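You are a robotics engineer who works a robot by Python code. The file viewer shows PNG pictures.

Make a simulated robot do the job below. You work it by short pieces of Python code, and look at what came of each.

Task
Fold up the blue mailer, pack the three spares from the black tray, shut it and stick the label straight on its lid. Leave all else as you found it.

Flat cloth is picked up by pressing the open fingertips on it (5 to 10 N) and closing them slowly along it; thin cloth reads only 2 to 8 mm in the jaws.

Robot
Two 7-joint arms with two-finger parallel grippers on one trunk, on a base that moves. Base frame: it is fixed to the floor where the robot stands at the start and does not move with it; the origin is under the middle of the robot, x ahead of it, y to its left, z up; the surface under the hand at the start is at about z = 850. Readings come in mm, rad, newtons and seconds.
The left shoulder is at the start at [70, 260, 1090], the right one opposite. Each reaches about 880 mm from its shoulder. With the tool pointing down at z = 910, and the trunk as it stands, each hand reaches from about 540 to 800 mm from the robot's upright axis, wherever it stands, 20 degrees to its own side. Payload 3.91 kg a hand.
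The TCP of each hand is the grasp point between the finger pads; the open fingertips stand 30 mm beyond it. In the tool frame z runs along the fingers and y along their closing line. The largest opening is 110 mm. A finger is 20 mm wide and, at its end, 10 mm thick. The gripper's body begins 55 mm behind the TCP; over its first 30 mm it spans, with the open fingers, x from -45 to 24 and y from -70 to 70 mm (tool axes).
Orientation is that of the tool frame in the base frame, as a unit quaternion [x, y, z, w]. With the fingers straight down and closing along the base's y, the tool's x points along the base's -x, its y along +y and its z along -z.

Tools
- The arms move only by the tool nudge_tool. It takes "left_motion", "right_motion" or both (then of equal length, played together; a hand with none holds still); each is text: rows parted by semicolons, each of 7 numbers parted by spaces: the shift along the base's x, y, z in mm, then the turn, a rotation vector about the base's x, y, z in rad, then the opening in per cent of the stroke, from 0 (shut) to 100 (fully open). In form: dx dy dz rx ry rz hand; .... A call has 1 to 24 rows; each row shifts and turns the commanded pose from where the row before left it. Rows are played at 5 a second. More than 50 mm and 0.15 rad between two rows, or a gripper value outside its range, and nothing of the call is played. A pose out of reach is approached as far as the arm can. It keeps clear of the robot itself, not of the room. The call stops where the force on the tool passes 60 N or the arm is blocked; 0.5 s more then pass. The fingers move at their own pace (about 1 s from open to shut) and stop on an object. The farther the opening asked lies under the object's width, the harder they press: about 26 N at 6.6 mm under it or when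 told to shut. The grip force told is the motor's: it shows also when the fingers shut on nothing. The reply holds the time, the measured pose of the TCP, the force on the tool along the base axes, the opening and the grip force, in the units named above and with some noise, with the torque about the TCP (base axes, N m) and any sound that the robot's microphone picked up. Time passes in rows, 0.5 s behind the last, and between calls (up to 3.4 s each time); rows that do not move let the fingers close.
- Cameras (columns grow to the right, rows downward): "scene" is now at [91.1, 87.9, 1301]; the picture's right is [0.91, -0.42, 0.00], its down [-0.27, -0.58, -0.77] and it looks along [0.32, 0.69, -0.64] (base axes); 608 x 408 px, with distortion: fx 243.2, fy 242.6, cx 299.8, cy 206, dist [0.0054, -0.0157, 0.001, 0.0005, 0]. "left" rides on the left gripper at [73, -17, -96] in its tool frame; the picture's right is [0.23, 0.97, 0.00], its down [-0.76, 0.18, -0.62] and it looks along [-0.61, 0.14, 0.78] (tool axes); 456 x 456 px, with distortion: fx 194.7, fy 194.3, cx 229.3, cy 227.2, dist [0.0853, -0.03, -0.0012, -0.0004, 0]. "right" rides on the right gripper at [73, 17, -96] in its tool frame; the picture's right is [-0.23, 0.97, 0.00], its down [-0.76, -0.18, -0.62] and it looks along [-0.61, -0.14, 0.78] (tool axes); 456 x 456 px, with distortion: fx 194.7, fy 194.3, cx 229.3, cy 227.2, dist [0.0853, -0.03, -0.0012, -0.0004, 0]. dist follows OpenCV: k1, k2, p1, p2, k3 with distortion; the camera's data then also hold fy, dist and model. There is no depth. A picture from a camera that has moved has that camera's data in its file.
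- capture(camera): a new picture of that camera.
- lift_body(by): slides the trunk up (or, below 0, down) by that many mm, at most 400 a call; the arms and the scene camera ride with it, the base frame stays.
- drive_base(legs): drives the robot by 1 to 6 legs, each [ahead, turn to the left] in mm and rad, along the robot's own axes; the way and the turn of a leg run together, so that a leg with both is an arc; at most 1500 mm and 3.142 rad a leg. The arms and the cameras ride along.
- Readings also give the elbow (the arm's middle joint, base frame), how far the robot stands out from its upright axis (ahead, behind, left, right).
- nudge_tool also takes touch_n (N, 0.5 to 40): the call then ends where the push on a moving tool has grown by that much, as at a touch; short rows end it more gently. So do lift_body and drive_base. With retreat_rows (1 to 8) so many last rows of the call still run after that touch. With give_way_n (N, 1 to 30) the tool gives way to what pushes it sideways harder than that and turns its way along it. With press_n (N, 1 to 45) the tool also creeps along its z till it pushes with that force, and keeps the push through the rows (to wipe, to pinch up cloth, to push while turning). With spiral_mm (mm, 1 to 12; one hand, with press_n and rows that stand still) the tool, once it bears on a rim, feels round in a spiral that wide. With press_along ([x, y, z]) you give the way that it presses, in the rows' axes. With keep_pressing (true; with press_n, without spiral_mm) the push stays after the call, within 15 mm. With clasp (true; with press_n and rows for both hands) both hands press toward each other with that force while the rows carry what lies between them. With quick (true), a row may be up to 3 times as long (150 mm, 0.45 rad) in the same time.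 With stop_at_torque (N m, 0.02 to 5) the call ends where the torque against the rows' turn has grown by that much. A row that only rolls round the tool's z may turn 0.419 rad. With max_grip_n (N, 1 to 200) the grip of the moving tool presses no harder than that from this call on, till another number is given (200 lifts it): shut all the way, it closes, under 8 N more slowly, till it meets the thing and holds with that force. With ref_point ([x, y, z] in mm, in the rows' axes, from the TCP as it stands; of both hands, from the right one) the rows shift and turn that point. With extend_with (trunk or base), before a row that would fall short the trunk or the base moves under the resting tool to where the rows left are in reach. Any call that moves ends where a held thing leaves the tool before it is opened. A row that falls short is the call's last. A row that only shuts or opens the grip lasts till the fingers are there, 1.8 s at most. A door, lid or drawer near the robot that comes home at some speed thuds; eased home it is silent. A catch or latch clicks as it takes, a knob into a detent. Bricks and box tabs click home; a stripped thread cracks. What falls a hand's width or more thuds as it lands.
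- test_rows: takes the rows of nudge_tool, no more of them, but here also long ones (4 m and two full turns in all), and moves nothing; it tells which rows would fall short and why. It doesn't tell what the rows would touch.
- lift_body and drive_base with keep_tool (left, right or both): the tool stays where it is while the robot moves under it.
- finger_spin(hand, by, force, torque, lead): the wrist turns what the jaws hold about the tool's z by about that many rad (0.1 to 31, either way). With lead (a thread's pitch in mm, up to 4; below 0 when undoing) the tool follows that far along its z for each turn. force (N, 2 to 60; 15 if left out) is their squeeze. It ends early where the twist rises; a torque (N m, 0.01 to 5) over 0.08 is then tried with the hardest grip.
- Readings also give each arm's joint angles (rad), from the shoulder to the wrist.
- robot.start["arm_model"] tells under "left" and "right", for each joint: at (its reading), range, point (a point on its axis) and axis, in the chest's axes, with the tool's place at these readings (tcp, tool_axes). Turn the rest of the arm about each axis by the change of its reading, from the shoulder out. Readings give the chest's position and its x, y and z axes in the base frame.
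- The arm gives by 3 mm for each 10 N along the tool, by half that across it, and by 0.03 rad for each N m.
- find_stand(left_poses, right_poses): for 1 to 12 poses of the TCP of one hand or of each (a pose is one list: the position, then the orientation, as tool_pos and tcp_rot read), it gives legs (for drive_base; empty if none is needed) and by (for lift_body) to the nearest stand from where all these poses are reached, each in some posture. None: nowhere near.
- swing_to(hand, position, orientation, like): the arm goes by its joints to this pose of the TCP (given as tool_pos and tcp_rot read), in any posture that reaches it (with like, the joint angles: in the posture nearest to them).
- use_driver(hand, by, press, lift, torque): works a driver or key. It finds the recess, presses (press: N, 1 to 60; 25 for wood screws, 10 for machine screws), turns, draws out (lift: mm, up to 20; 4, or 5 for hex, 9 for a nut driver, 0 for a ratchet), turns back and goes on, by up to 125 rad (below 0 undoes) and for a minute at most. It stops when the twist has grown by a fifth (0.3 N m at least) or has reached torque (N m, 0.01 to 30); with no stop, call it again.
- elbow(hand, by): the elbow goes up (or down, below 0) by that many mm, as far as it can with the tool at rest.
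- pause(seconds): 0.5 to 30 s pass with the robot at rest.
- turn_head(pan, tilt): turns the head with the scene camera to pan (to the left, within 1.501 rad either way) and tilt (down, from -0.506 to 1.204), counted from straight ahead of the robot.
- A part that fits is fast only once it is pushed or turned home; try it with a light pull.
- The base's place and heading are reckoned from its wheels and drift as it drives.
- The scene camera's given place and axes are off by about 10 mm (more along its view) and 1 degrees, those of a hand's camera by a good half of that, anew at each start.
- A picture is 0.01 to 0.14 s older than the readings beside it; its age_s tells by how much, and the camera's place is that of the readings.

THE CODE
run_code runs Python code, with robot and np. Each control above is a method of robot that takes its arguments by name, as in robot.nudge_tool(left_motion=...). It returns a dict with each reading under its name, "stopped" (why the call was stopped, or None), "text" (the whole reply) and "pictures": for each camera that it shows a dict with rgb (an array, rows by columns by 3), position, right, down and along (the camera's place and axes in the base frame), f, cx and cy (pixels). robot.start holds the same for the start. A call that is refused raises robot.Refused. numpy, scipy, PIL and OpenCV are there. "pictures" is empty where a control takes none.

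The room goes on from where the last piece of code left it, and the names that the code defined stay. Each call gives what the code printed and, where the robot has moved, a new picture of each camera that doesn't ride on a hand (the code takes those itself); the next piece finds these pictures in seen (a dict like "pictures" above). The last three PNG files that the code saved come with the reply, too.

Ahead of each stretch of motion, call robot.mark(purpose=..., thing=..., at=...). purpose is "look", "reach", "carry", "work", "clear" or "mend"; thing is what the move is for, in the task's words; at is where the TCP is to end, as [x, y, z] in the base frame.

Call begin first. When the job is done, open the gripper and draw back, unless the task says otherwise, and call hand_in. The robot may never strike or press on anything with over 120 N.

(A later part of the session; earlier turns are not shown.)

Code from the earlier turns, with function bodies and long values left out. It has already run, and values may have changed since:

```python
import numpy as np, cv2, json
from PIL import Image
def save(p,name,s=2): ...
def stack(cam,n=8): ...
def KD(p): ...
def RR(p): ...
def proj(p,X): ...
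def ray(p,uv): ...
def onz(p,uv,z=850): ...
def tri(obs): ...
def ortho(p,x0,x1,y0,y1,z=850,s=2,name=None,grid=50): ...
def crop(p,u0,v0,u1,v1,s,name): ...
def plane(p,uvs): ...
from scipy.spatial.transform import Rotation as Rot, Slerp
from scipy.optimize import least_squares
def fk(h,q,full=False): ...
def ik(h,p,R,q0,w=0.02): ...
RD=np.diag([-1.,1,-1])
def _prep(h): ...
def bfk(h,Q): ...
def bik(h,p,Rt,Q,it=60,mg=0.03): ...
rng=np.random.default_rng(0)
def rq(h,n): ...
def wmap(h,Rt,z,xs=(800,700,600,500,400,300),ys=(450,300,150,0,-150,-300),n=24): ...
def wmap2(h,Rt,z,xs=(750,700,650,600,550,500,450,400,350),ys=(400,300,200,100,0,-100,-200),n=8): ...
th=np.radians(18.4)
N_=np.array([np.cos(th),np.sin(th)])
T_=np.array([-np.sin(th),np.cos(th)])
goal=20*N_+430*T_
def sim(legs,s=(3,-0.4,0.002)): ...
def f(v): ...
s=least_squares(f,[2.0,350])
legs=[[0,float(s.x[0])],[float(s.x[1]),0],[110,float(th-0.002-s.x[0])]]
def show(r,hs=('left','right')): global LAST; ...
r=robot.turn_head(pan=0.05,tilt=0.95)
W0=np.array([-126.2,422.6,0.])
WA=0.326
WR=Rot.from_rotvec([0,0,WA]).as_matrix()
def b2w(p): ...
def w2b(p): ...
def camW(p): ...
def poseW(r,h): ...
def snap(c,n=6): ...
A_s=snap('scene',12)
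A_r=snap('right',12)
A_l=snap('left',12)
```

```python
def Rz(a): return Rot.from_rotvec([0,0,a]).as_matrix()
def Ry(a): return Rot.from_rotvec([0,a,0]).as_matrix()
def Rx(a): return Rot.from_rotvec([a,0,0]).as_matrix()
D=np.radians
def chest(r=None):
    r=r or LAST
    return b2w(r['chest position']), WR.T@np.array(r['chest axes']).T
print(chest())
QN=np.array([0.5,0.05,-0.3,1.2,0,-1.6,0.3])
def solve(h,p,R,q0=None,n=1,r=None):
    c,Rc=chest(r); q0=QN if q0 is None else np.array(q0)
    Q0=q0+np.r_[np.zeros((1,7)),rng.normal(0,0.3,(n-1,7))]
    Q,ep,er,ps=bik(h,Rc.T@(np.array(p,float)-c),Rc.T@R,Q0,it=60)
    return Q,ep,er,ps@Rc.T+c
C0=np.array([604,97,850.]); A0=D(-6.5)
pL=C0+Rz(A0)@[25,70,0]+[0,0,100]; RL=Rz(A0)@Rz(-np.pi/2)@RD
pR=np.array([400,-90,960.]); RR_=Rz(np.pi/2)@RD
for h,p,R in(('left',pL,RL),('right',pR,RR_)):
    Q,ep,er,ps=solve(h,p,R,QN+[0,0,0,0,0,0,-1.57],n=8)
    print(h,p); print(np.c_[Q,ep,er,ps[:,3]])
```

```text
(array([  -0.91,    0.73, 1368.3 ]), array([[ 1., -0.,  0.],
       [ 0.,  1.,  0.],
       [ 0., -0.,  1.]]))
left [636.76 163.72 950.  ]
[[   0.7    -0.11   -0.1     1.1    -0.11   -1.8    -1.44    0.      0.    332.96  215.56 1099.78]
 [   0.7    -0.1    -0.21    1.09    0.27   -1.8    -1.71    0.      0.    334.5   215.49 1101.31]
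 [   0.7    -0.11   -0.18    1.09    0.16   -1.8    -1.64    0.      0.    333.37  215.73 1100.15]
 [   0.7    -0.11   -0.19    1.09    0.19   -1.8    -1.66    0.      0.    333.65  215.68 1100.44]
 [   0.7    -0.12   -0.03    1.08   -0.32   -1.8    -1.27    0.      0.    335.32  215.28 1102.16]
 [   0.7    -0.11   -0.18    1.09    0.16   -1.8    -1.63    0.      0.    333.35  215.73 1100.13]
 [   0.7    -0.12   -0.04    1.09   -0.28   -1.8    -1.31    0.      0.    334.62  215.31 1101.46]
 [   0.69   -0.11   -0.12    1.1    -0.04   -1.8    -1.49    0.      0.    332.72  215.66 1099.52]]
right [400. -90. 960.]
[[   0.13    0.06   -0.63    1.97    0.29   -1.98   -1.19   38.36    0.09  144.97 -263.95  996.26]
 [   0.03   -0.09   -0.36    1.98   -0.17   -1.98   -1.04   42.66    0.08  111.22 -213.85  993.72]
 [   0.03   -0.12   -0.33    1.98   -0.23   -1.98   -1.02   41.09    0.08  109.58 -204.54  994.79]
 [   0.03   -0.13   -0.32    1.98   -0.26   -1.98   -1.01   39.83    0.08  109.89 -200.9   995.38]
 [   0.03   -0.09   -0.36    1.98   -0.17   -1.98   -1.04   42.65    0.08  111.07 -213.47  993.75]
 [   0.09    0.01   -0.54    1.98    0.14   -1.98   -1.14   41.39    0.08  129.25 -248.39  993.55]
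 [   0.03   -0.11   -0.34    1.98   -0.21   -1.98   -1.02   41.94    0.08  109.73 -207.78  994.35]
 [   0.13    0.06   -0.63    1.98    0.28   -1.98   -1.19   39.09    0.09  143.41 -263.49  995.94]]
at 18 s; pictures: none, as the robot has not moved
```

```python
fake=dict(LAST); fake['chest position']=np.array(LAST['chest position'])+[0,0,50]
GP=np.array([[x,y,z] for x in(-10,10) for y in(-68,68) for z in(30,)]+[[x,y,z] for x in(-45,24) for y in(-75,75) for z in(-55,-120)]+[[100,0,-96],[85,0,-70]],float)
def pathcheck(h,qa,qb,r):
    c,Rc=chest(r); Q=np.linspace(qa,qb,11); T,R,ps,ax=bfk(h,Q)
    for i in range(11):
        g=(T[i]+GP@R[i].T)@Rc.T+c
        print(' tcp',(Rc@T[i]+c).round(0),'z',(Rc@R[i][:,2]).round(2),'minz',g[:,2].min().round(0),'elbow',(Rc@ps[i,3]+c).round(0),'wrist',(Rc@ps[i,5]+c).round(0))
pL=C0+Rz(A0)@[10,70,0]+[0,0,130]; pR=np.array([420,-100,975.])
G={}
for h,p,R in(('left',pL,RL),('right',pR,RR_)):
    Q,ep,er,ps=solve(h,p,R,QN+[0,0,0,0,0,0,-1.57],n=8,r=fake); i=np.argmin(abs(Q[:,4])+ep); G[h]=Q[i]
    print(h,p,Q[i],ep[i],er[i]); pathcheck(h,np.array(LAST[h+'_joint angles']),Q[i],fake)
```

```text
left [621.86 165.42 980.  ] [ 0.64 -0.11 -0.1   1.14 -0.11 -1.78 -1.43] 3.8553082408300657e-13 2.973294446256259e-16
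 tcp [ 438.  455. 1339.] z [ 0.  0. -1.] minz 1309.0 elbow [ 204.  525. 1655.] wrist [ 438.  455. 1529.]
 tcp [ 484.  516. 1337.] z [ 0.34 -0.07 -0.94] minz 1305.0 elbow [ 157.  583. 1598.] wrist [ 419.  530. 1515.]
 tcp [ 517.  583. 1327.] z [ 0.61 -0.05 -0.79] minz 1286.0 elbow [ 120.  622. 1523.] wrist [ 401.  592. 1478.]
 tcp [ 537.  647. 1300.] z [ 0.77  0.06 -0.63] minz 1249.0 elbow [ 100.  639. 1436.] wrist [ 390.  635. 1420.]
 tcp [ 549.  694. 1248.] z [ 0.82  0.22 -0.53] minz 1188.0 elbow [  98.  632. 1346.] wrist [ 394.  652. 1349.]
 tcp [ 560.  708. 1173.] z [ 0.77  0.36 -0.52] minz 1107.0 elbow [ 116.  603. 1261.] wrist [ 413.  640. 1273.]
 tcp [ 576.  678. 1088.] z [ 0.66  0.43 -0.61] minz 1018.0 elbow [ 150.  552. 1189.] wrist [ 449.  596. 1204.]
 tcp [ 597.  600. 1010.] z [ 0.53  0.41 -0.75] minz 942.0 elbow [ 194.  484. 1138.] wrist [ 497.  522. 1152.]
 tcp [620. 478. 959.] z [ 0.37  0.3  -0.88] minz 900.0 elbow [ 242.  402. 1112.] wrist [ 549.  421. 1126.]
 tcp [632. 327. 948.] z [ 0.19  0.14 -0.97] minz 902.0 elbow [ 286.  312. 1111.] wrist [ 595.  300. 1132.]
 tcp [622. 165. 980.] z [-0. -0. -1.] minz 950.0 elbow [ 318.  218. 1135.] wrist [ 622.  165. 1170.]
right [ 420. -100.  975.] [ 0.14 -0.06 -0.42  1.86  0.   -1.98 -1.14] 11.787961402410406 0.03559976269269718
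 tcp [ 524.   50. 1364.] z [-0. -0. -1.] minz 1334.0 elbow [ 325. -137. 1671.] wrist [ 524.   51. 1554.]
 tcp [ 495.  134. 1286.] z [-0.05  0.23 -0.97] minz 1240.0 elbow [ 374. -141. 1612.] wrist [ 503.   89. 1470.]
 tcp [ 450.  217. 1251.] z [-0.1   0.51 -0.85] minz 1190.0 elbow [ 409. -146. 1544.] wrist [ 469.  120. 1412.]
 tcp [ 416.  284. 1259.] z [-0.1   0.76 -0.64] minz 1192.0 elbow [ 430. -152. 1470.] wrist [ 435.  139. 1380.]
 tcp [ 415.  320. 1292.] z [ 0.02  0.92 -0.39] minz 1234.0 elbow [ 435. -159. 1393.] wrist [ 412.  145. 1366.]
 tcp [ 451.  317. 1319.] z [ 0.24  0.95 -0.21] minz 1269.0 elbow [ 423. -167. 1317.] wrist [ 404.  137. 1358.]
 tcp [ 509.  274. 1312.] z [ 0.51  0.84 -0.18] minz 1264.0 elbow [ 396. -176. 1243.] wrist [ 411.  115. 1346.]
 tcp [ 560.  197. 1257.] z [ 0.7   0.63 -0.34] minz 1199.0 elbow [ 353. -186. 1177.] wrist [ 426.   78. 1321.]
 tcp [ 572.   99. 1162.] z [ 0.7   0.37 -0.61] minz 1092.0 elbow [ 296. -198. 1120.] wrist [ 439.   28. 1278.]
 tcp [ 525.   -4. 1053.] z [ 0.45  0.15 -0.88] minz 994.0 elbow [ 228. -210. 1077.] wrist [ 439.  -33. 1220.]
 tcp [422. -99. 964.] z [ 0.03  0.01 -1.  ] minz 931.0 elbow [ 150. -223. 1049.] wrist [ 416. -102. 1153.]
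at 18 s; pictures: none, as the robot has not moved
```

```python
def quatB(R): return [float(v) for v in Rot.from_matrix(WR@R).as_quat()]
def lst(p): return [float(v) for v in p]
def mark(purpose,thing,pw): robot.mark(purpose=purpose,thing=thing,at=[round(float(v),1) for v in w2b(pw)])
pR=np.array([460,-130,1000.]); RRh=Ry(-0.15)@RR_
pL=np.array([600,200,1110.]); RLh=Ry(-0.45)@RL
for h,p,R in(('left',pL,RLh),('right',pR,RRh)):
    Q,ep,er,ps=solve(h,p,R,QN+[0,0,0,0,0,0,-1.57],n=8,r=fake); i=np.argmin(abs(Q[:,4])+ep); G[h]=Q[i]
    print(h,p,Q[i],ep[i],er[i])
pathcheck('left',np.array(LAST['left_joint angles']),G['left'],fake)
mark('reach','blue mailer',pR)
r=robot.lift_body(by=50); show(r); print(r['trunk travel left (down, up)'])
try:
    r=robot.swing_to(hand='right',position=lst(w2b(pR)),orientation=quatB(RRh),like=lst(G['right'])); show(r)
except robot.Refused as e: print('refused',e)
```

```text
left [ 600.  200. 1110.] [ 0.48 -0.03 -0.14  1.82 -0.07 -1.86 -1.48] 5.209785393794664e-13 1.5663349989622146e-16
right [ 460. -130. 1000.] [ 0.2  -0.02 -0.38  1.92  0.   -1.98 -1.19] 0.09881157294904423 0.0003081328512438723
 tcp [ 438.  455. 1339.] z [ 0.  0. -1.] minz 1309.0 elbow [ 204.  525. 1655.] wrist [ 438.  455. 1529.]
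 tcp [ 470.  499. 1321.] z [ 0.29 -0.08 -0.95] minz 1288.0 elbow [ 160.  582. 1599.] wrist [ 415.  514. 1502.]
 tcp [ 500.  537. 1302.] z [ 0.55 -0.09 -0.83] minz 1259.0 elbow [ 125.  620. 1527.] wrist [ 395.  555. 1459.]
 tcp [ 525.  567. 1279.] z [ 0.74 -0.04 -0.67] minz 1225.0 elbow [ 102.  638. 1443.] wrist [ 384.  575. 1407.]
 tcp [ 546.  587. 1250.] z [ 0.85  0.07 -0.53] minz 1186.0 elbow [  94.  634. 1355.] wrist [ 385.  574. 1351.]
 tcp [ 563.  589. 1213.] z [ 0.87  0.2  -0.45] minz 1143.0 elbow [ 103.  609. 1271.] wrist [ 397.  552. 1298.]
 tcp [ 578.  567. 1170.] z [ 0.84  0.31 -0.45] minz 1097.0 elbow [ 126.  563. 1197.] wrist [ 419.  508. 1255.]
 tcp [ 593.  516. 1128.] z [ 0.77  0.36 -0.53] minz 1054.0 elbow [ 160.  501. 1139.] wrist [ 448.  447. 1229.]
 tcp [ 606.  434. 1098.] z [ 0.67  0.32 -0.66] minz 1027.0 elbow [ 199.  424. 1101.] wrist [ 478.  372. 1224.]
 tcp [ 611.  325. 1089.] z [ 0.57  0.19 -0.8 ] minz 1024.0 elbow [ 238.  338. 1088.] wrist [ 503.  288. 1241.]
 tcp [ 600.  200. 1110.] z [ 0.43 -0.   -0.9 ] minz 1053.0 elbow [ 271.  247. 1097.] wrist [ 517.  200. 1281.]
t 19.7 stopped: None
  left [144.3, 994.6, 1339.8] [-0.164, 0.986, -0.001, -0.001] F [-0.3, 0.5, -0.1] M [-0.02, 0.02, -0.01] op 109.9 0.1 q [-0.419, 2.337, 0.398, 1.936, -1.155, 0.581, 2.379]
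  right [354.3, 638.6, 1364.6] [-0.163, 0.987, -0.001, 0.0] F [0.5, 0.7, 0.1] M [0.02, 0.01, -0.03] op 110.0 0.1 q [2.41, -0.267, -2.325, 1.351, -0.689, 0.983, -2.953]
[-930.0, 10.0]
t 24.6 stopped: None
  left [142.8, 994.1, 1339.3] [-0.164, 0.986, 0.0, 0.0] F [-0.8, 0.2, 0.9] M [0.01, -0.01, -0.01] op 109.9 0.1 q [-0.421, 2.337, 0.403, 1.934, -1.159, 0.583, 2.379]
  right [350.6, 445.6, 999.7] [0.811, -0.58, 0.044, -0.061] F [-0.4, 0.3, 0.2] M [0.02, 0.01, 0.03] op 110.0 0.1 q [0.199, -0.021, -0.377, 1.92, -0.003, -1.974, -1.19]
at 25 s; pictures: scene
```

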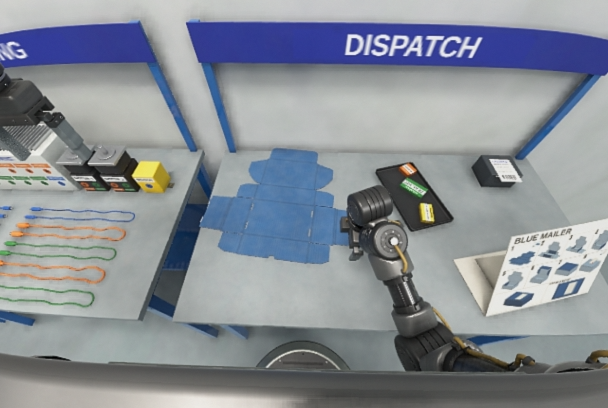

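```python
mark('reach','blue mailer',pL)
r=robot.swing_to(hand='left',position=lst(w2b(pL)),orientation=quatB(RLh),like=lst(G['left'])); show(r)
B_l=snap('left',10); B_r=snap('right',10); B_s=snap('scene',10)
save(B_l,'left.png',3); save(B_r,'right.png',3)
```

```text
t 30.0 stopped: None
  left [378.1, 803.1, 1110.2] [0.611, 0.759, 0.189, 0.119] F [-0.1, 0.3, -0.3] M [0.03, -0.03, -0.01] op 109.9 0.1 q [0.478, -0.033, -0.127, 1.826, -0.108, -1.859, -1.454]
  right [351.0, 445.8, 1000.0] [0.811, -0.58, 0.043, -0.06] F [-0.1, -0.6, -0.7] M [0.03, 0.02, 0.01] op 110.0 0.0 q [0.201, -0.019, -0.379, 1.92, -0.003, -1.976, -1.19]
at 30 s; pictures: scene, left.png, right.png
```

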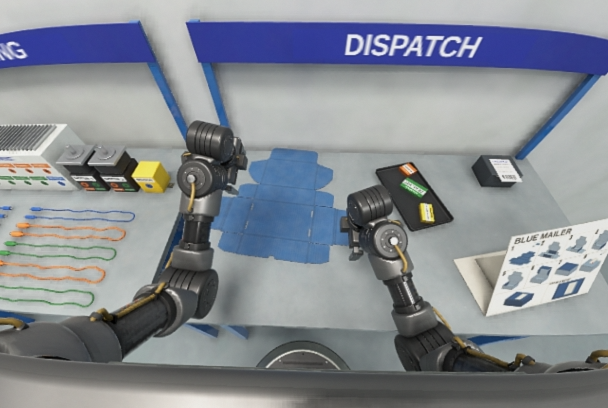

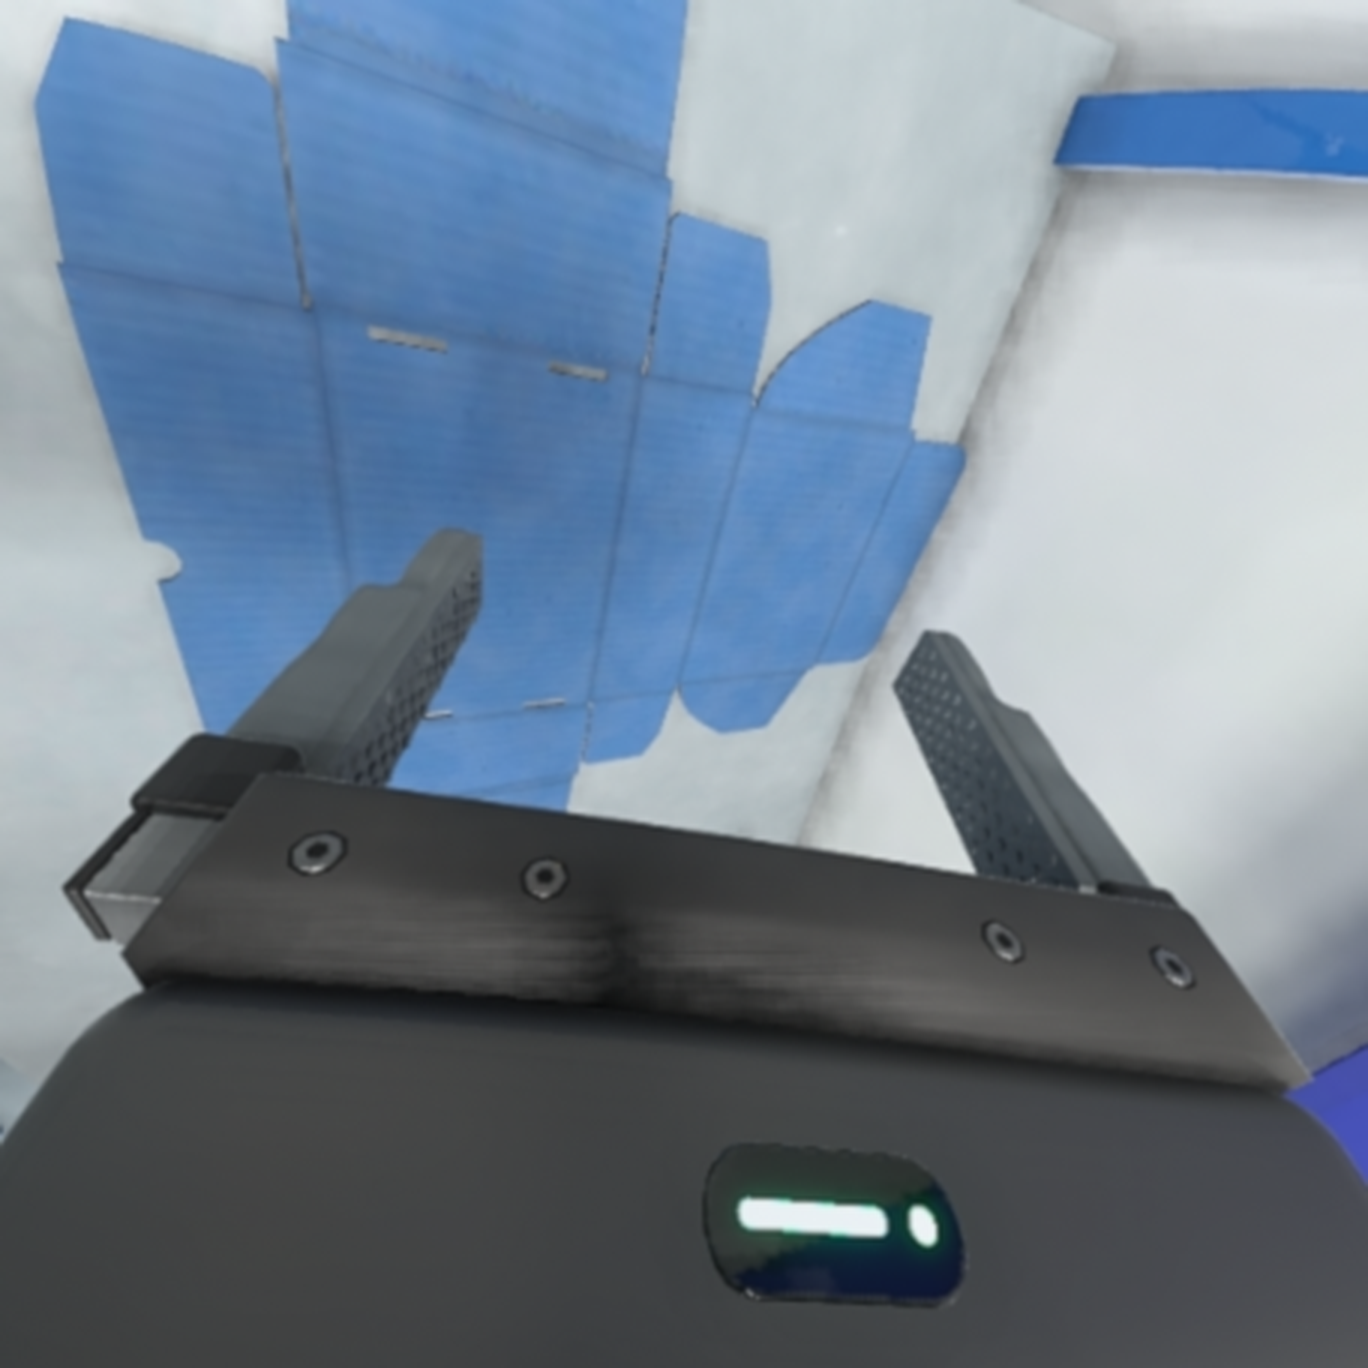

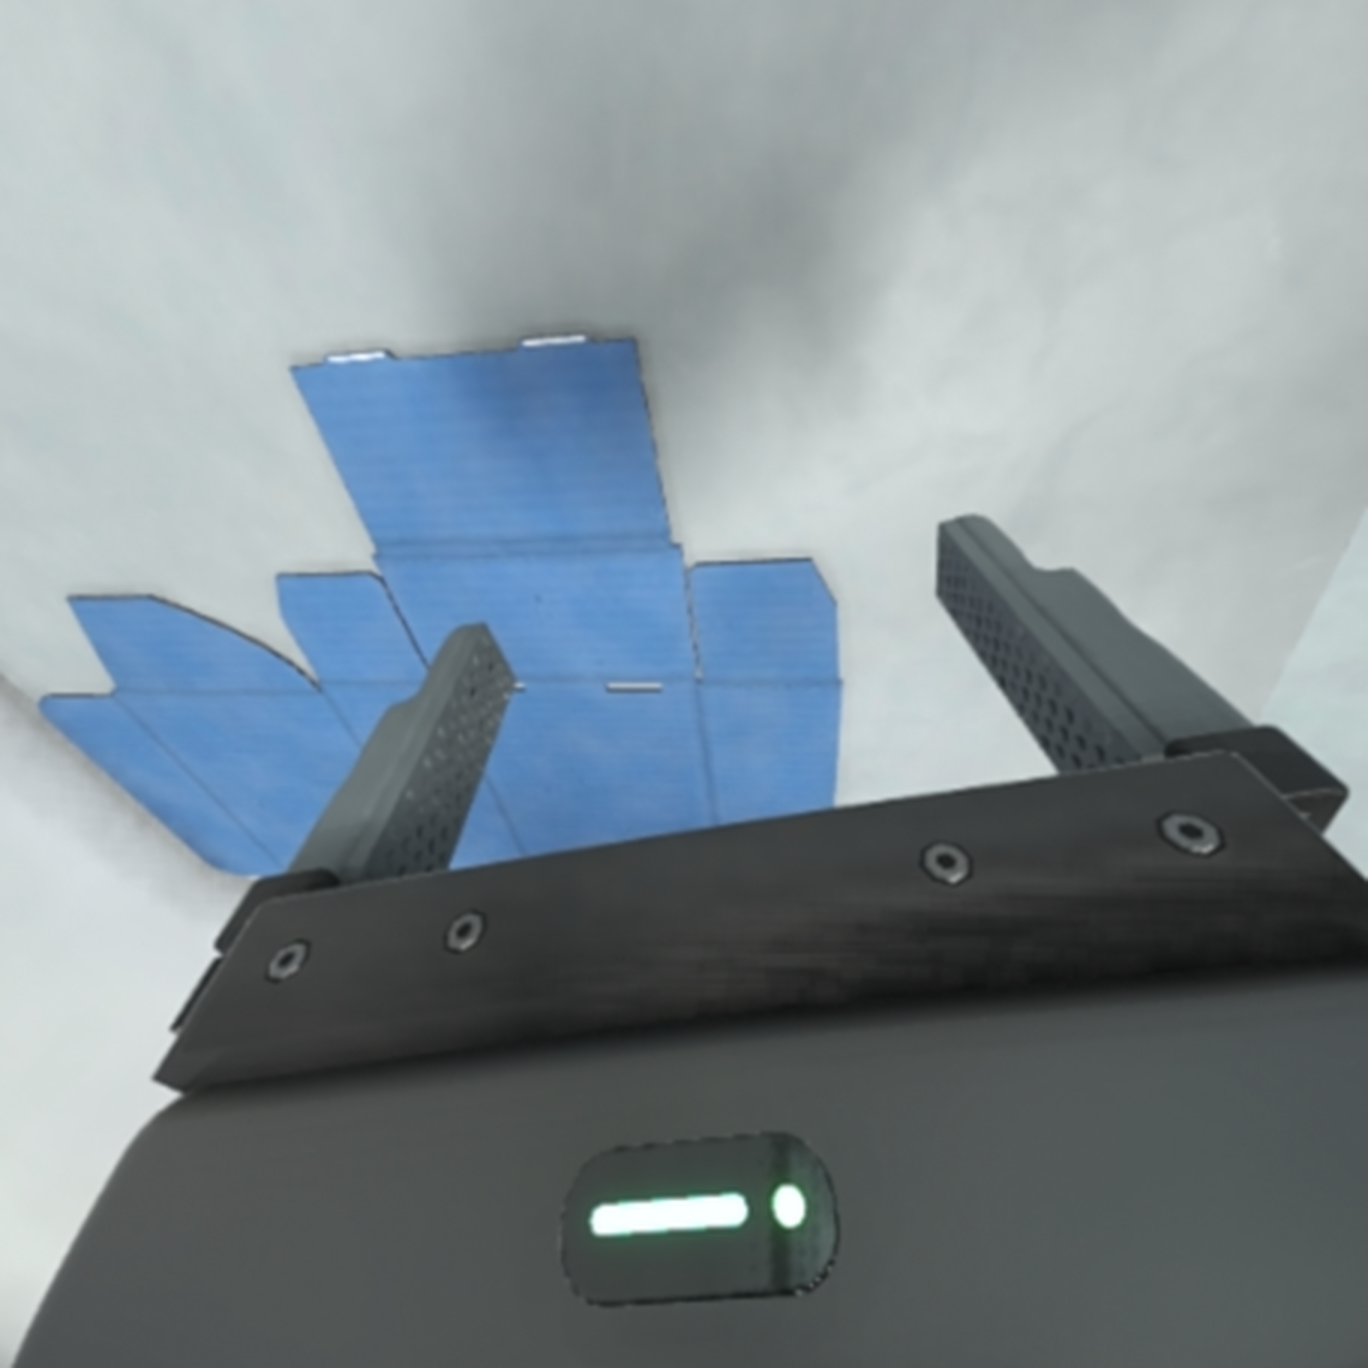

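```python
def orthoF(p,C,A,u0,u1,v0,v1,z,s=2,name=None,grid=20):
    q=dict(p); R=Rz(A); q['position']=(np.array(p['position'])-[C[0],C[1],0])@R
    for k in('right','down','along'): q[k]=np.array(p[k])@R
    return ortho(q,u0,u1,v0,v1,z,s,name,grid)
orthoF(B_l,C0,A0,-170,390,-20,240,852,3,'o1.png')
orthoF(B_r,C0,A0,-170,390,-310,-60,852,3,'o2.png')
orthoF(A_r,C0,A0,-170,390,-300,300,852,2.4,'o3.png')
```

```text
at 30 s; pictures: o1.png, o2.png, o3.png
```

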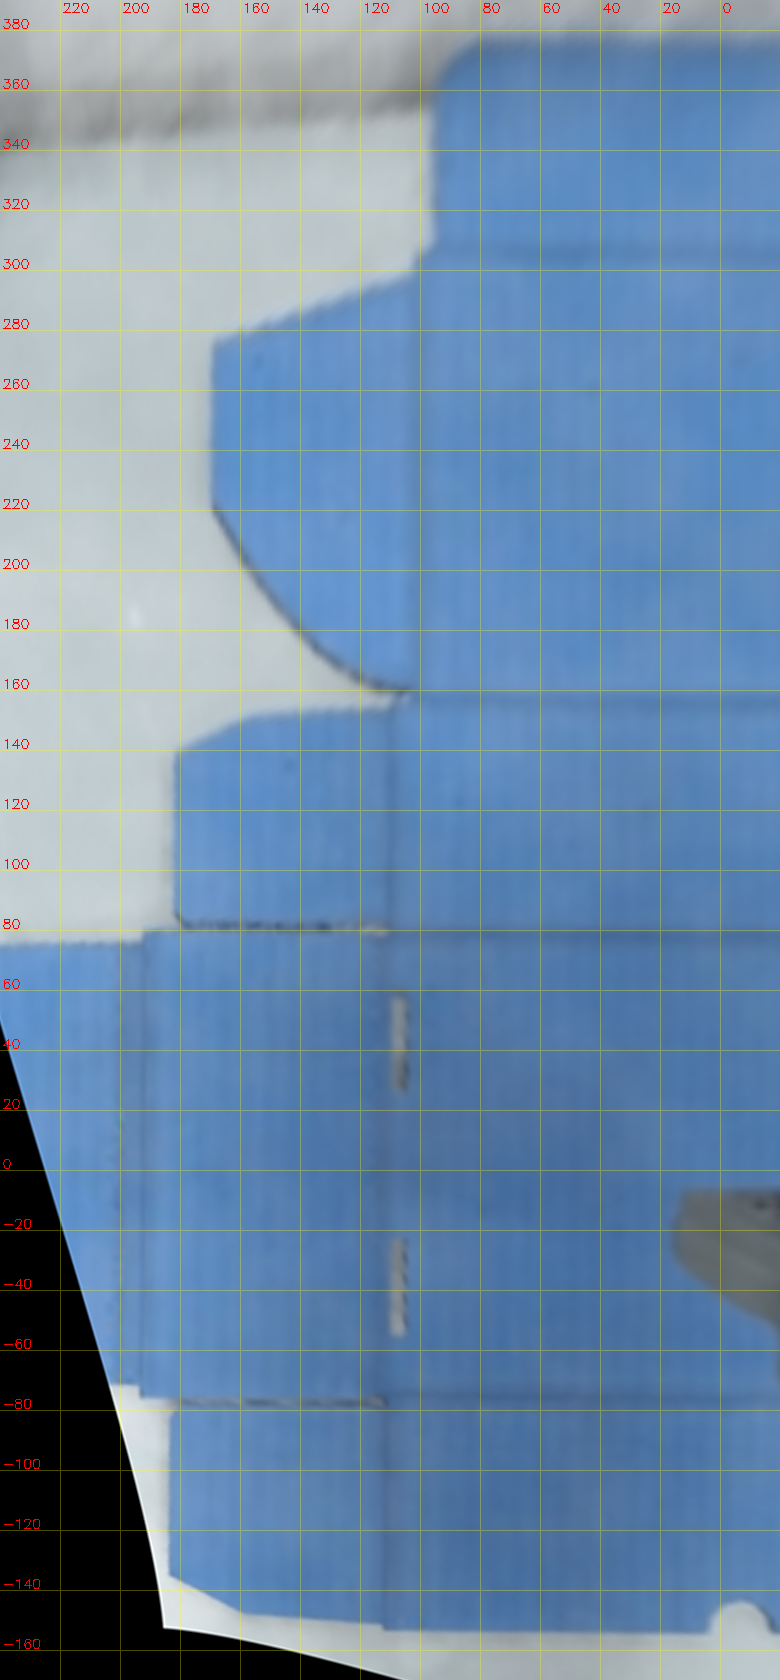

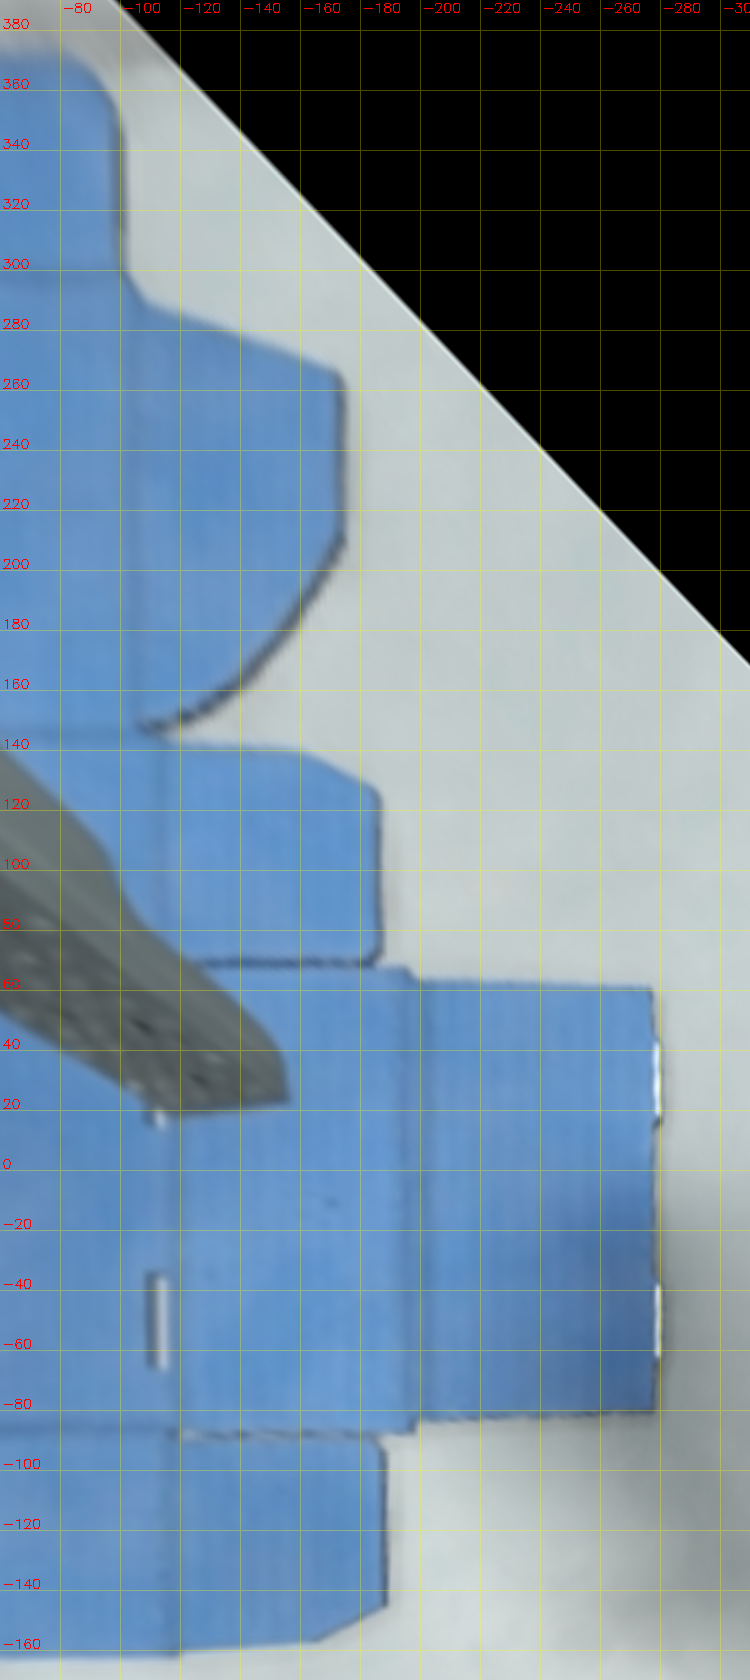

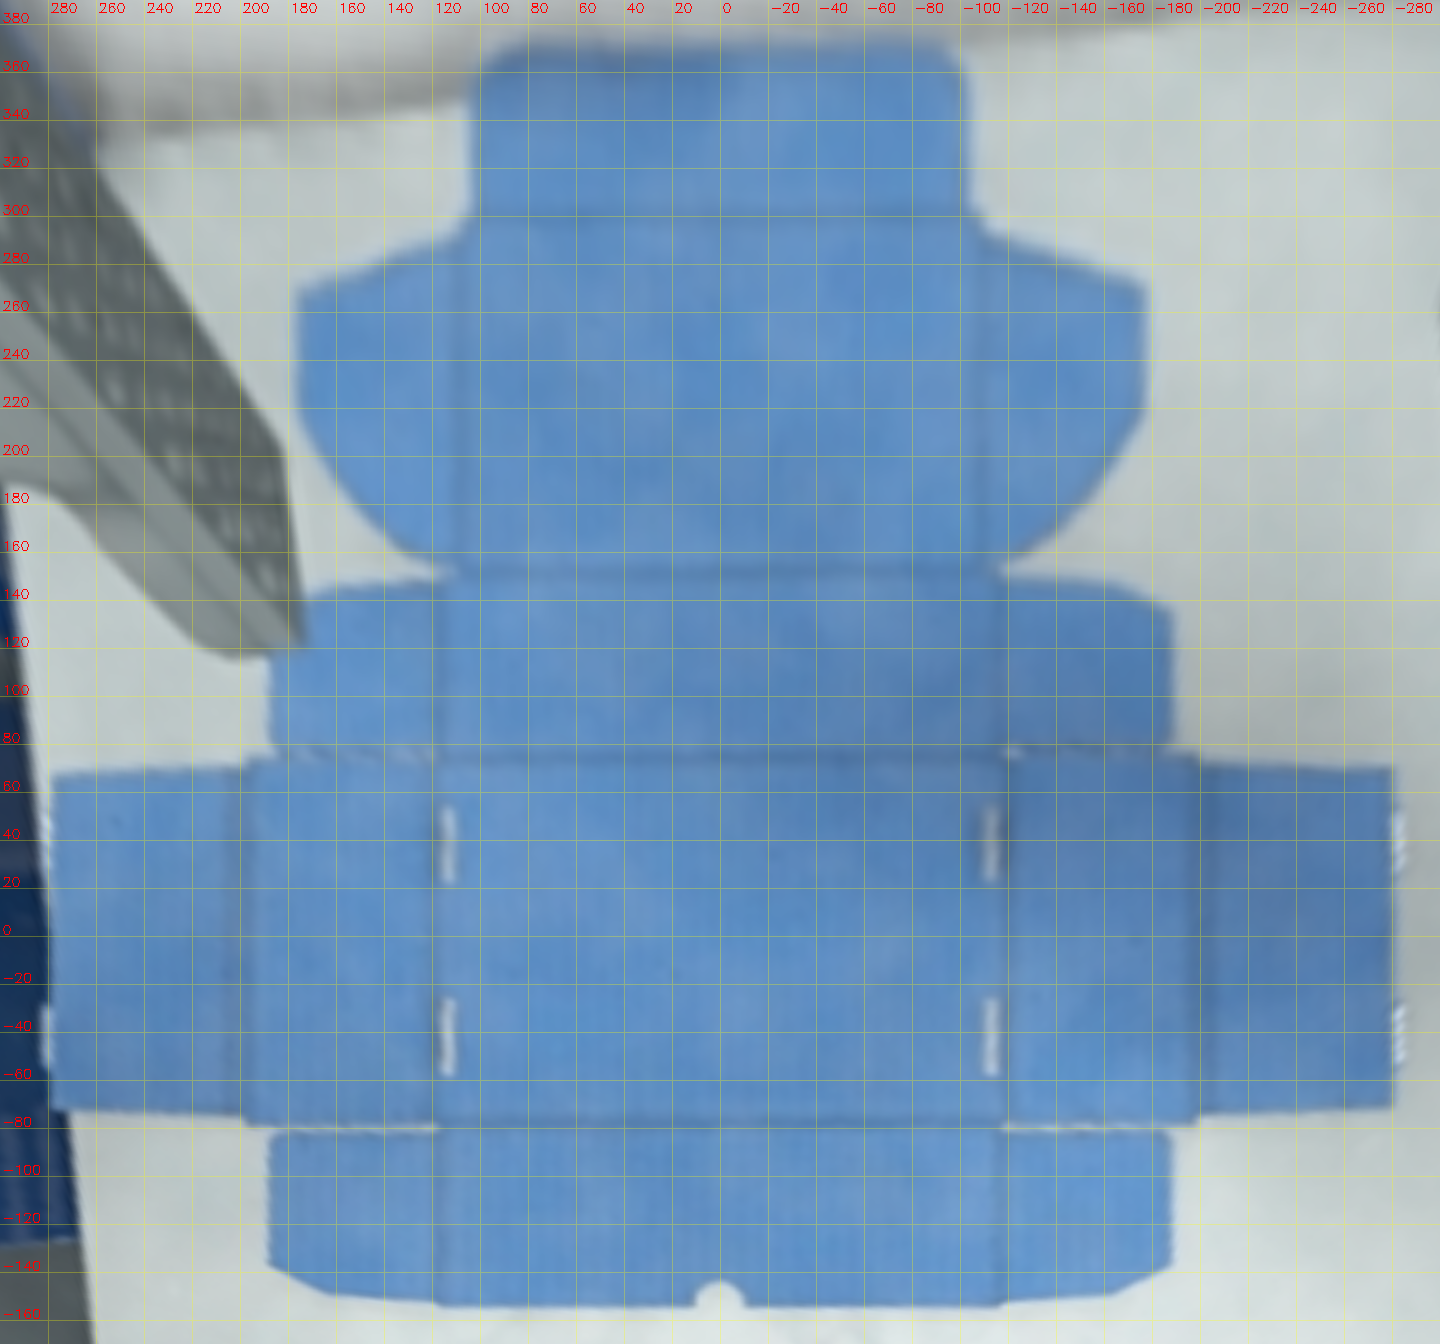

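```python
DIM=dict(a=76.5,b=119.,bf=116.5,hf=76.5,le=71.,ho=79.,hs=8.,hi=75.,ao=77.,ai=73.5,ai2=71.,hb=76.5,ll=150.,bl=108.,ld=68.,lt=70.,bt=102.)
ANG0={k:0. for k in 'F B L T eFl eFr eBl eBr dl dr Ol Or Sl Sr Il Ir'.split()}
def hinge(M,p,ax,ang):
    R=Rot.from_rotvec(np.array(ax,float)*ang).as_matrix(); H=np.eye(4); H[:3,:3]=R; H[:3,3]=np.array(p)-R@np.array(p); return M@H
def panels(pose,ang,d=None):
    d=d or DIM; g=type('o',(),d); an={k:np.radians(v) for k,v in {**ANG0,**ang}.items()}
    M=np.eye(4); M[:3,:3]=Rz(pose[3]); M[:3,3]=pose[:3]; out={}
    def add(n,M,poly,free): out[n]=(M,np.array([[u,v,0,1] for u,v in poly],float)@M.T[:,:3],free)
    a,b=g.a,g.b
    add('base',M,[(-a,-b),(a,-b),(a,b),(-a,b)],[])
    MF=hinge(M,[-a,0,0],[0,1,0],an['F']); e=-a-g.hf
    add('F',MF,[(-a,-g.bf),(e,-g.bf),(e,-10),(e+10,0),(e,10),(e,g.bf),(-a,g.bf)],[1,4])
    MB=hinge(M,[a,0,0],[0,-1,0],an['B']); k=a+g.hb
    add('B',MB,[(a,-g.bf),(k,-g.bf),(k,g.bf),(a,g.bf)],[])
    ML=hinge(MB,[k,0,0],[0,-1,0],an['L']); m=k+g.ll
    add('L',ML,[(k,-g.bl),(m,-g.bl),(m,g.bl),(k,g.bl)],[])
    MT=hinge(ML,[m,0,0],[0,-1,0],an['T']); n=m+g.lt
    add('T',MT,[(m,-g.bt),(n-20,-g.bt),(n-6,-g.bt+6),(n,-g.bt+20),(n,g.bt-20),(n-6,g.bt-6),(n-20,g.bt),(m,g.bt)],[0,3,6])
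    for s,sn in((1,'l'),(-1,'r')):
        for f,fn,MM in((-1,'F',MF),(1,'B',MB)):
            Me=hinge(MM,[0,s*g.bf,0],[s,0,0],an['e'+fn+sn])
            add('e'+fn+sn,Me,[(f*(a+t),s*(g.bf+q)) for q,t in((0,2.5),(g.le-3,2.5),(g.le,6),(g.le,g.hf-17.5),(g.le-24,g.hf-4.5),(0,g.hf-1.5))],[2,3,4])
        Md=hinge(ML,[0,s*g.bl,0],[s,0,0],an['d'+sn])
        add('d'+sn,Md,[(k+t,s*(g.bl+q)) for q,t in((0,2),(17,6),(34,18),(51,38),(g.ld,66),(g.ld,119),(0,142))],[2,3,4,5])
        MO=hinge(M,[0,s*b,0],[s,0,0],an['O'+sn]); o=b+g.ho
        add('O'+sn,MO,[(-g.ao,s*b),(-g.ao,s*o),(g.ao,s*o),(g.ao,s*b)],[])
        MS=hinge(MO,[0,s*o,0],[s,0,0],an['S'+sn]); o2=o+g.hs
        add('S'+sn,MS,[(-g.ai,s*o),(-g.ai,s*o2),(g.ai,s*o2),(g.ai,s*o)],[])
        MI=hinge(MS,[0,s*o2,0],[s,0,0],an['I'+sn]); o3=o2+g.hi
        add('I'+sn,MI,[(-g.ai,s*o2),(-g.ai2,s*o3),(-54,s*o3),(-52,s*(o3+2.5)),(-28,s*(o3+2.5)),(-26,s*o3),(26,s*o3),(28,s*(o3+2.5)),(52,s*(o3+2.5)),(54,s*o3),(g.ai2,s*o3),(g.ai,s*o2)],[0,1,5,9,10])
    return out
CAL={c:np.zeros(6) for c in('left','right','scene')}
def cal(p,c,x=None):
    x=CAL[c] if x is None else x; R=RR(p); q=dict(p); q['position']=np.array(p['position'])+R.T@x[:3]
    R2=Rot.from_rotvec(np.radians(x[3:])).as_matrix()@R; q['right'],q['down'],q['along']=R2; return q
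def overlay(p,pose,ang,name,s=3,box=None,extra=None,only=None):
    im=np.array(Image.fromarray(p['rgb']).resize((p['rgb'].shape[1]*s,p['rgb'].shape[0]*s),Image.BICUBIC))
    segs=[]
    if pose is not None:
      for n,(M,X,fr) in panels(pose,ang).items():
        if only and n not in only: continue
        for i in range(len(X)): segs.append((X[i],X[(i+1)%len(X)],(255,60,0)))
    for a,b,col in segs+(extra or []):
        u=(proj(p,np.linspace(a,b,9))+.5)*s-.5
        for j in range(8):
            if min(u[j].min(),u[j+1].min())>-3000: cv2.line(im,tuple(int(v*16) for v in u[j]),tuple(int(v*16) for v in u[j+1]),col,1,cv2.LINE_AA,4)
    if box: im=im[box[1]*s:box[3]*s,box[0]*s:box[2]*s]
    Image.fromarray(im).save(name)
from scipy.ndimage import map_coordinates
def blue(p):
    f=p['rgb'].astype(float); return f[...,2]-f[...,0]
def samples(pose,ang,d=None,n=5,only=None):
    S=[];Tn=[]
    for nm,(M,X,fr) in panels(pose,ang,d).items():
        if only and nm not in only: continue
        for i in fr:
            a,b=X[i],X[(i+1)%len(X)]; t=np.linspace(.15,.85,n)[:,None]
            S.append(a+(b-a)*t); Tn.append(np.tile((b-a)/np.linalg.norm(b-a),(n,1)))
    return np.concatenate(S),np.concatenate(Tn)
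def match(p,S,Tn,rad):
    u=proj(p,S); t=proj(p,S+Tn)-u; t/=np.linalg.norm(t,axis=1)[:,None]+1e-9; nn=np.c_[-t[:,1],t[:,0]]
    Bm=blue(p); Lm=p['rgb'][...,0].astype(float); o=np.arange(-rad-3,rad+3.01,.25); out=[]
    for i in range(len(S)):
        q=u[i]+o[:,None]*nn[i]
        if q.min()<1 or q[:,0].max()>Bm.shape[1]-2 or q[:,1].max()>Bm.shape[0]-2: continue
        v=map_coordinates(Bm,q.T[::-1],order=1); hi=max(v[:4].mean(),v[-4:].mean()); lo=min(v[:4].mean(),v[-4:].mean())
        if hi<55 or lo>30: continue
        l=map_coordinates(Lm,q.T[::-1],order=1)
        if (l[:4].mean() if v[0]<v[-1] else l[-4:].mean())<125: continue
        w=v-(hi+lo)/2; z=np.where(w[:-1]*w[1:]<0)[0]
        if len(z)!=1: continue
        z=z[0]; out.append((i,u[i]+(o[z]+.25*w[z]/(w[z]-w[z+1]))*nn[i],nn[i]))
    return (np.array([x[0] for x in out],int),np.array([x[1] for x in out]).reshape(-1,2),np.array([x[2] for x in out]).reshape(-1,2))
views=[('right',A_r),('scene',A_s),('left',A_l),('left',B_l),('right',B_r),('scene',B_s)]
ak=['F','B','eFl','eFr','eBl','eBr','dl','dr','Ol','Or','Il','Ir','T']; dk=['hf','le','hi','ai2','ll','ld','lt','bt','bf','a']
D0=dict(DIM)
def unpack(x):
    pose=x[:4]; ang=dict(zip(ak,x[4:4+len(ak)])); i=4+len(ak); d={**D0,**{k:D0[k]+v for k,v in zip(dk,x[i:i+len(dk)])}}; i+=len(dk)
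    return pose,ang,d,{c:x[i+6*j:i+6*j+6] for j,c in enumerate(('left','right','scene'))}
x=np.r_[604,97,851.5,A0,np.zeros(len(ak)+len(dk)+18)]
sig=np.r_[50,50,2,1,[3]*len(ak),[2]*len(dk),([4]*3+[.5]*3)*2,[8]*3+[.8]*3]; xp=x.copy()
for rad in(9,6,3,2,2):
    pose,ang,d,cc=unpack(x); S,Tn=samples(pose,ang,d); Ms=[match(cal(p,c,cc[c]),S,Tn,rad) for c,p in views]
    def res(x):
        pose,ang,d,cc=unpack(x); S,_=samples(pose,ang,d)
        return np.concatenate([((proj(cal(p,c,cc[c]),S[m[0]])-m[1])*m[2]).sum(1)/.5 for (c,p),m in zip(views,Ms) if len(m[0])]+[(x-xp)/sig])
    s=least_squares(res,x,loss='soft_l1',x_scale=sig,max_nfev=12); x=s.x
    print(rad,[len(m[0]) for m in Ms],np.sqrt(np.mean(s.fun**2))*.5)
pose,ang,d,cc=unpack(x); print(pose,np.degrees(pose[3])); print({k:round(v,1) for k,v in ang.items()}); print({k:round(float(v),1) for k,v in d.items()}); print(cc)
DIM.update(d); CAL.update(cc)
overlay(cal(B_l,'left'),pose,ang,'left.png'); overlay(cal(B_r,'right'),pose,ang,'right.png')
```

```text
9 [138, 136, 64, 101, 73, 106] 1.2155227247483977
6 [143, 144, 66, 111, 82, 107] 0.3457024698973313
3 [149, 152, 68, 112, 85, 117] 0.26089410886165354
2 [150, 153, 68, 114, 86, 119] 0.1563557205542216
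2 [150, 153, 68, 114, 86, 119] 0.15626730368122743
[598.88  96.87 851.58  -0.11] -6.513151652718917
{'F': np.float64(0.0), 'B': np.float64(0.0), 'eFl': np.float64(-0.6), 'eFr': np.float64(-1.2), 'eBl': np.float64(-0.4), 'eBr': np.float64(-0.0), 'dl': np.float64(-0.9), 'dr': np.float64(-0.1), 'Ol': np.float64(-0.0), 'Or': np.float64(-0.1), 'Il': np.float64(0.2), 'Ir': np.float64(0.8), 'T': np.float64(-0.3)}
{'a': 76.8, 'b': 119.0, 'bf': 116.5, 'hf': 75.9, 'le': 72.1, 'ho': 79.0, 'hs': 8.0, 'hi': 74.2, 'ao': 77.0, 'ai': 73.5, 'ai2': 69.5, 'hb': 76.5, 'll': 149.9, 'bl': 108.0, 'ld': 69.0, 'lt': 69.9, 'bt': 104.0}
{'left': array([-6.19, -5.29, -2.68, -0.21, -0.29,  0.28]), 'right': array([-7.6 , -1.83, -1.78, -0.1 , -0.46, -0.38]), 'scene': array([-1.12,  0.3 ,  3.11,  0.62, -0.63, -1.29])}
at 30 s; pictures: left.png, right.png
```

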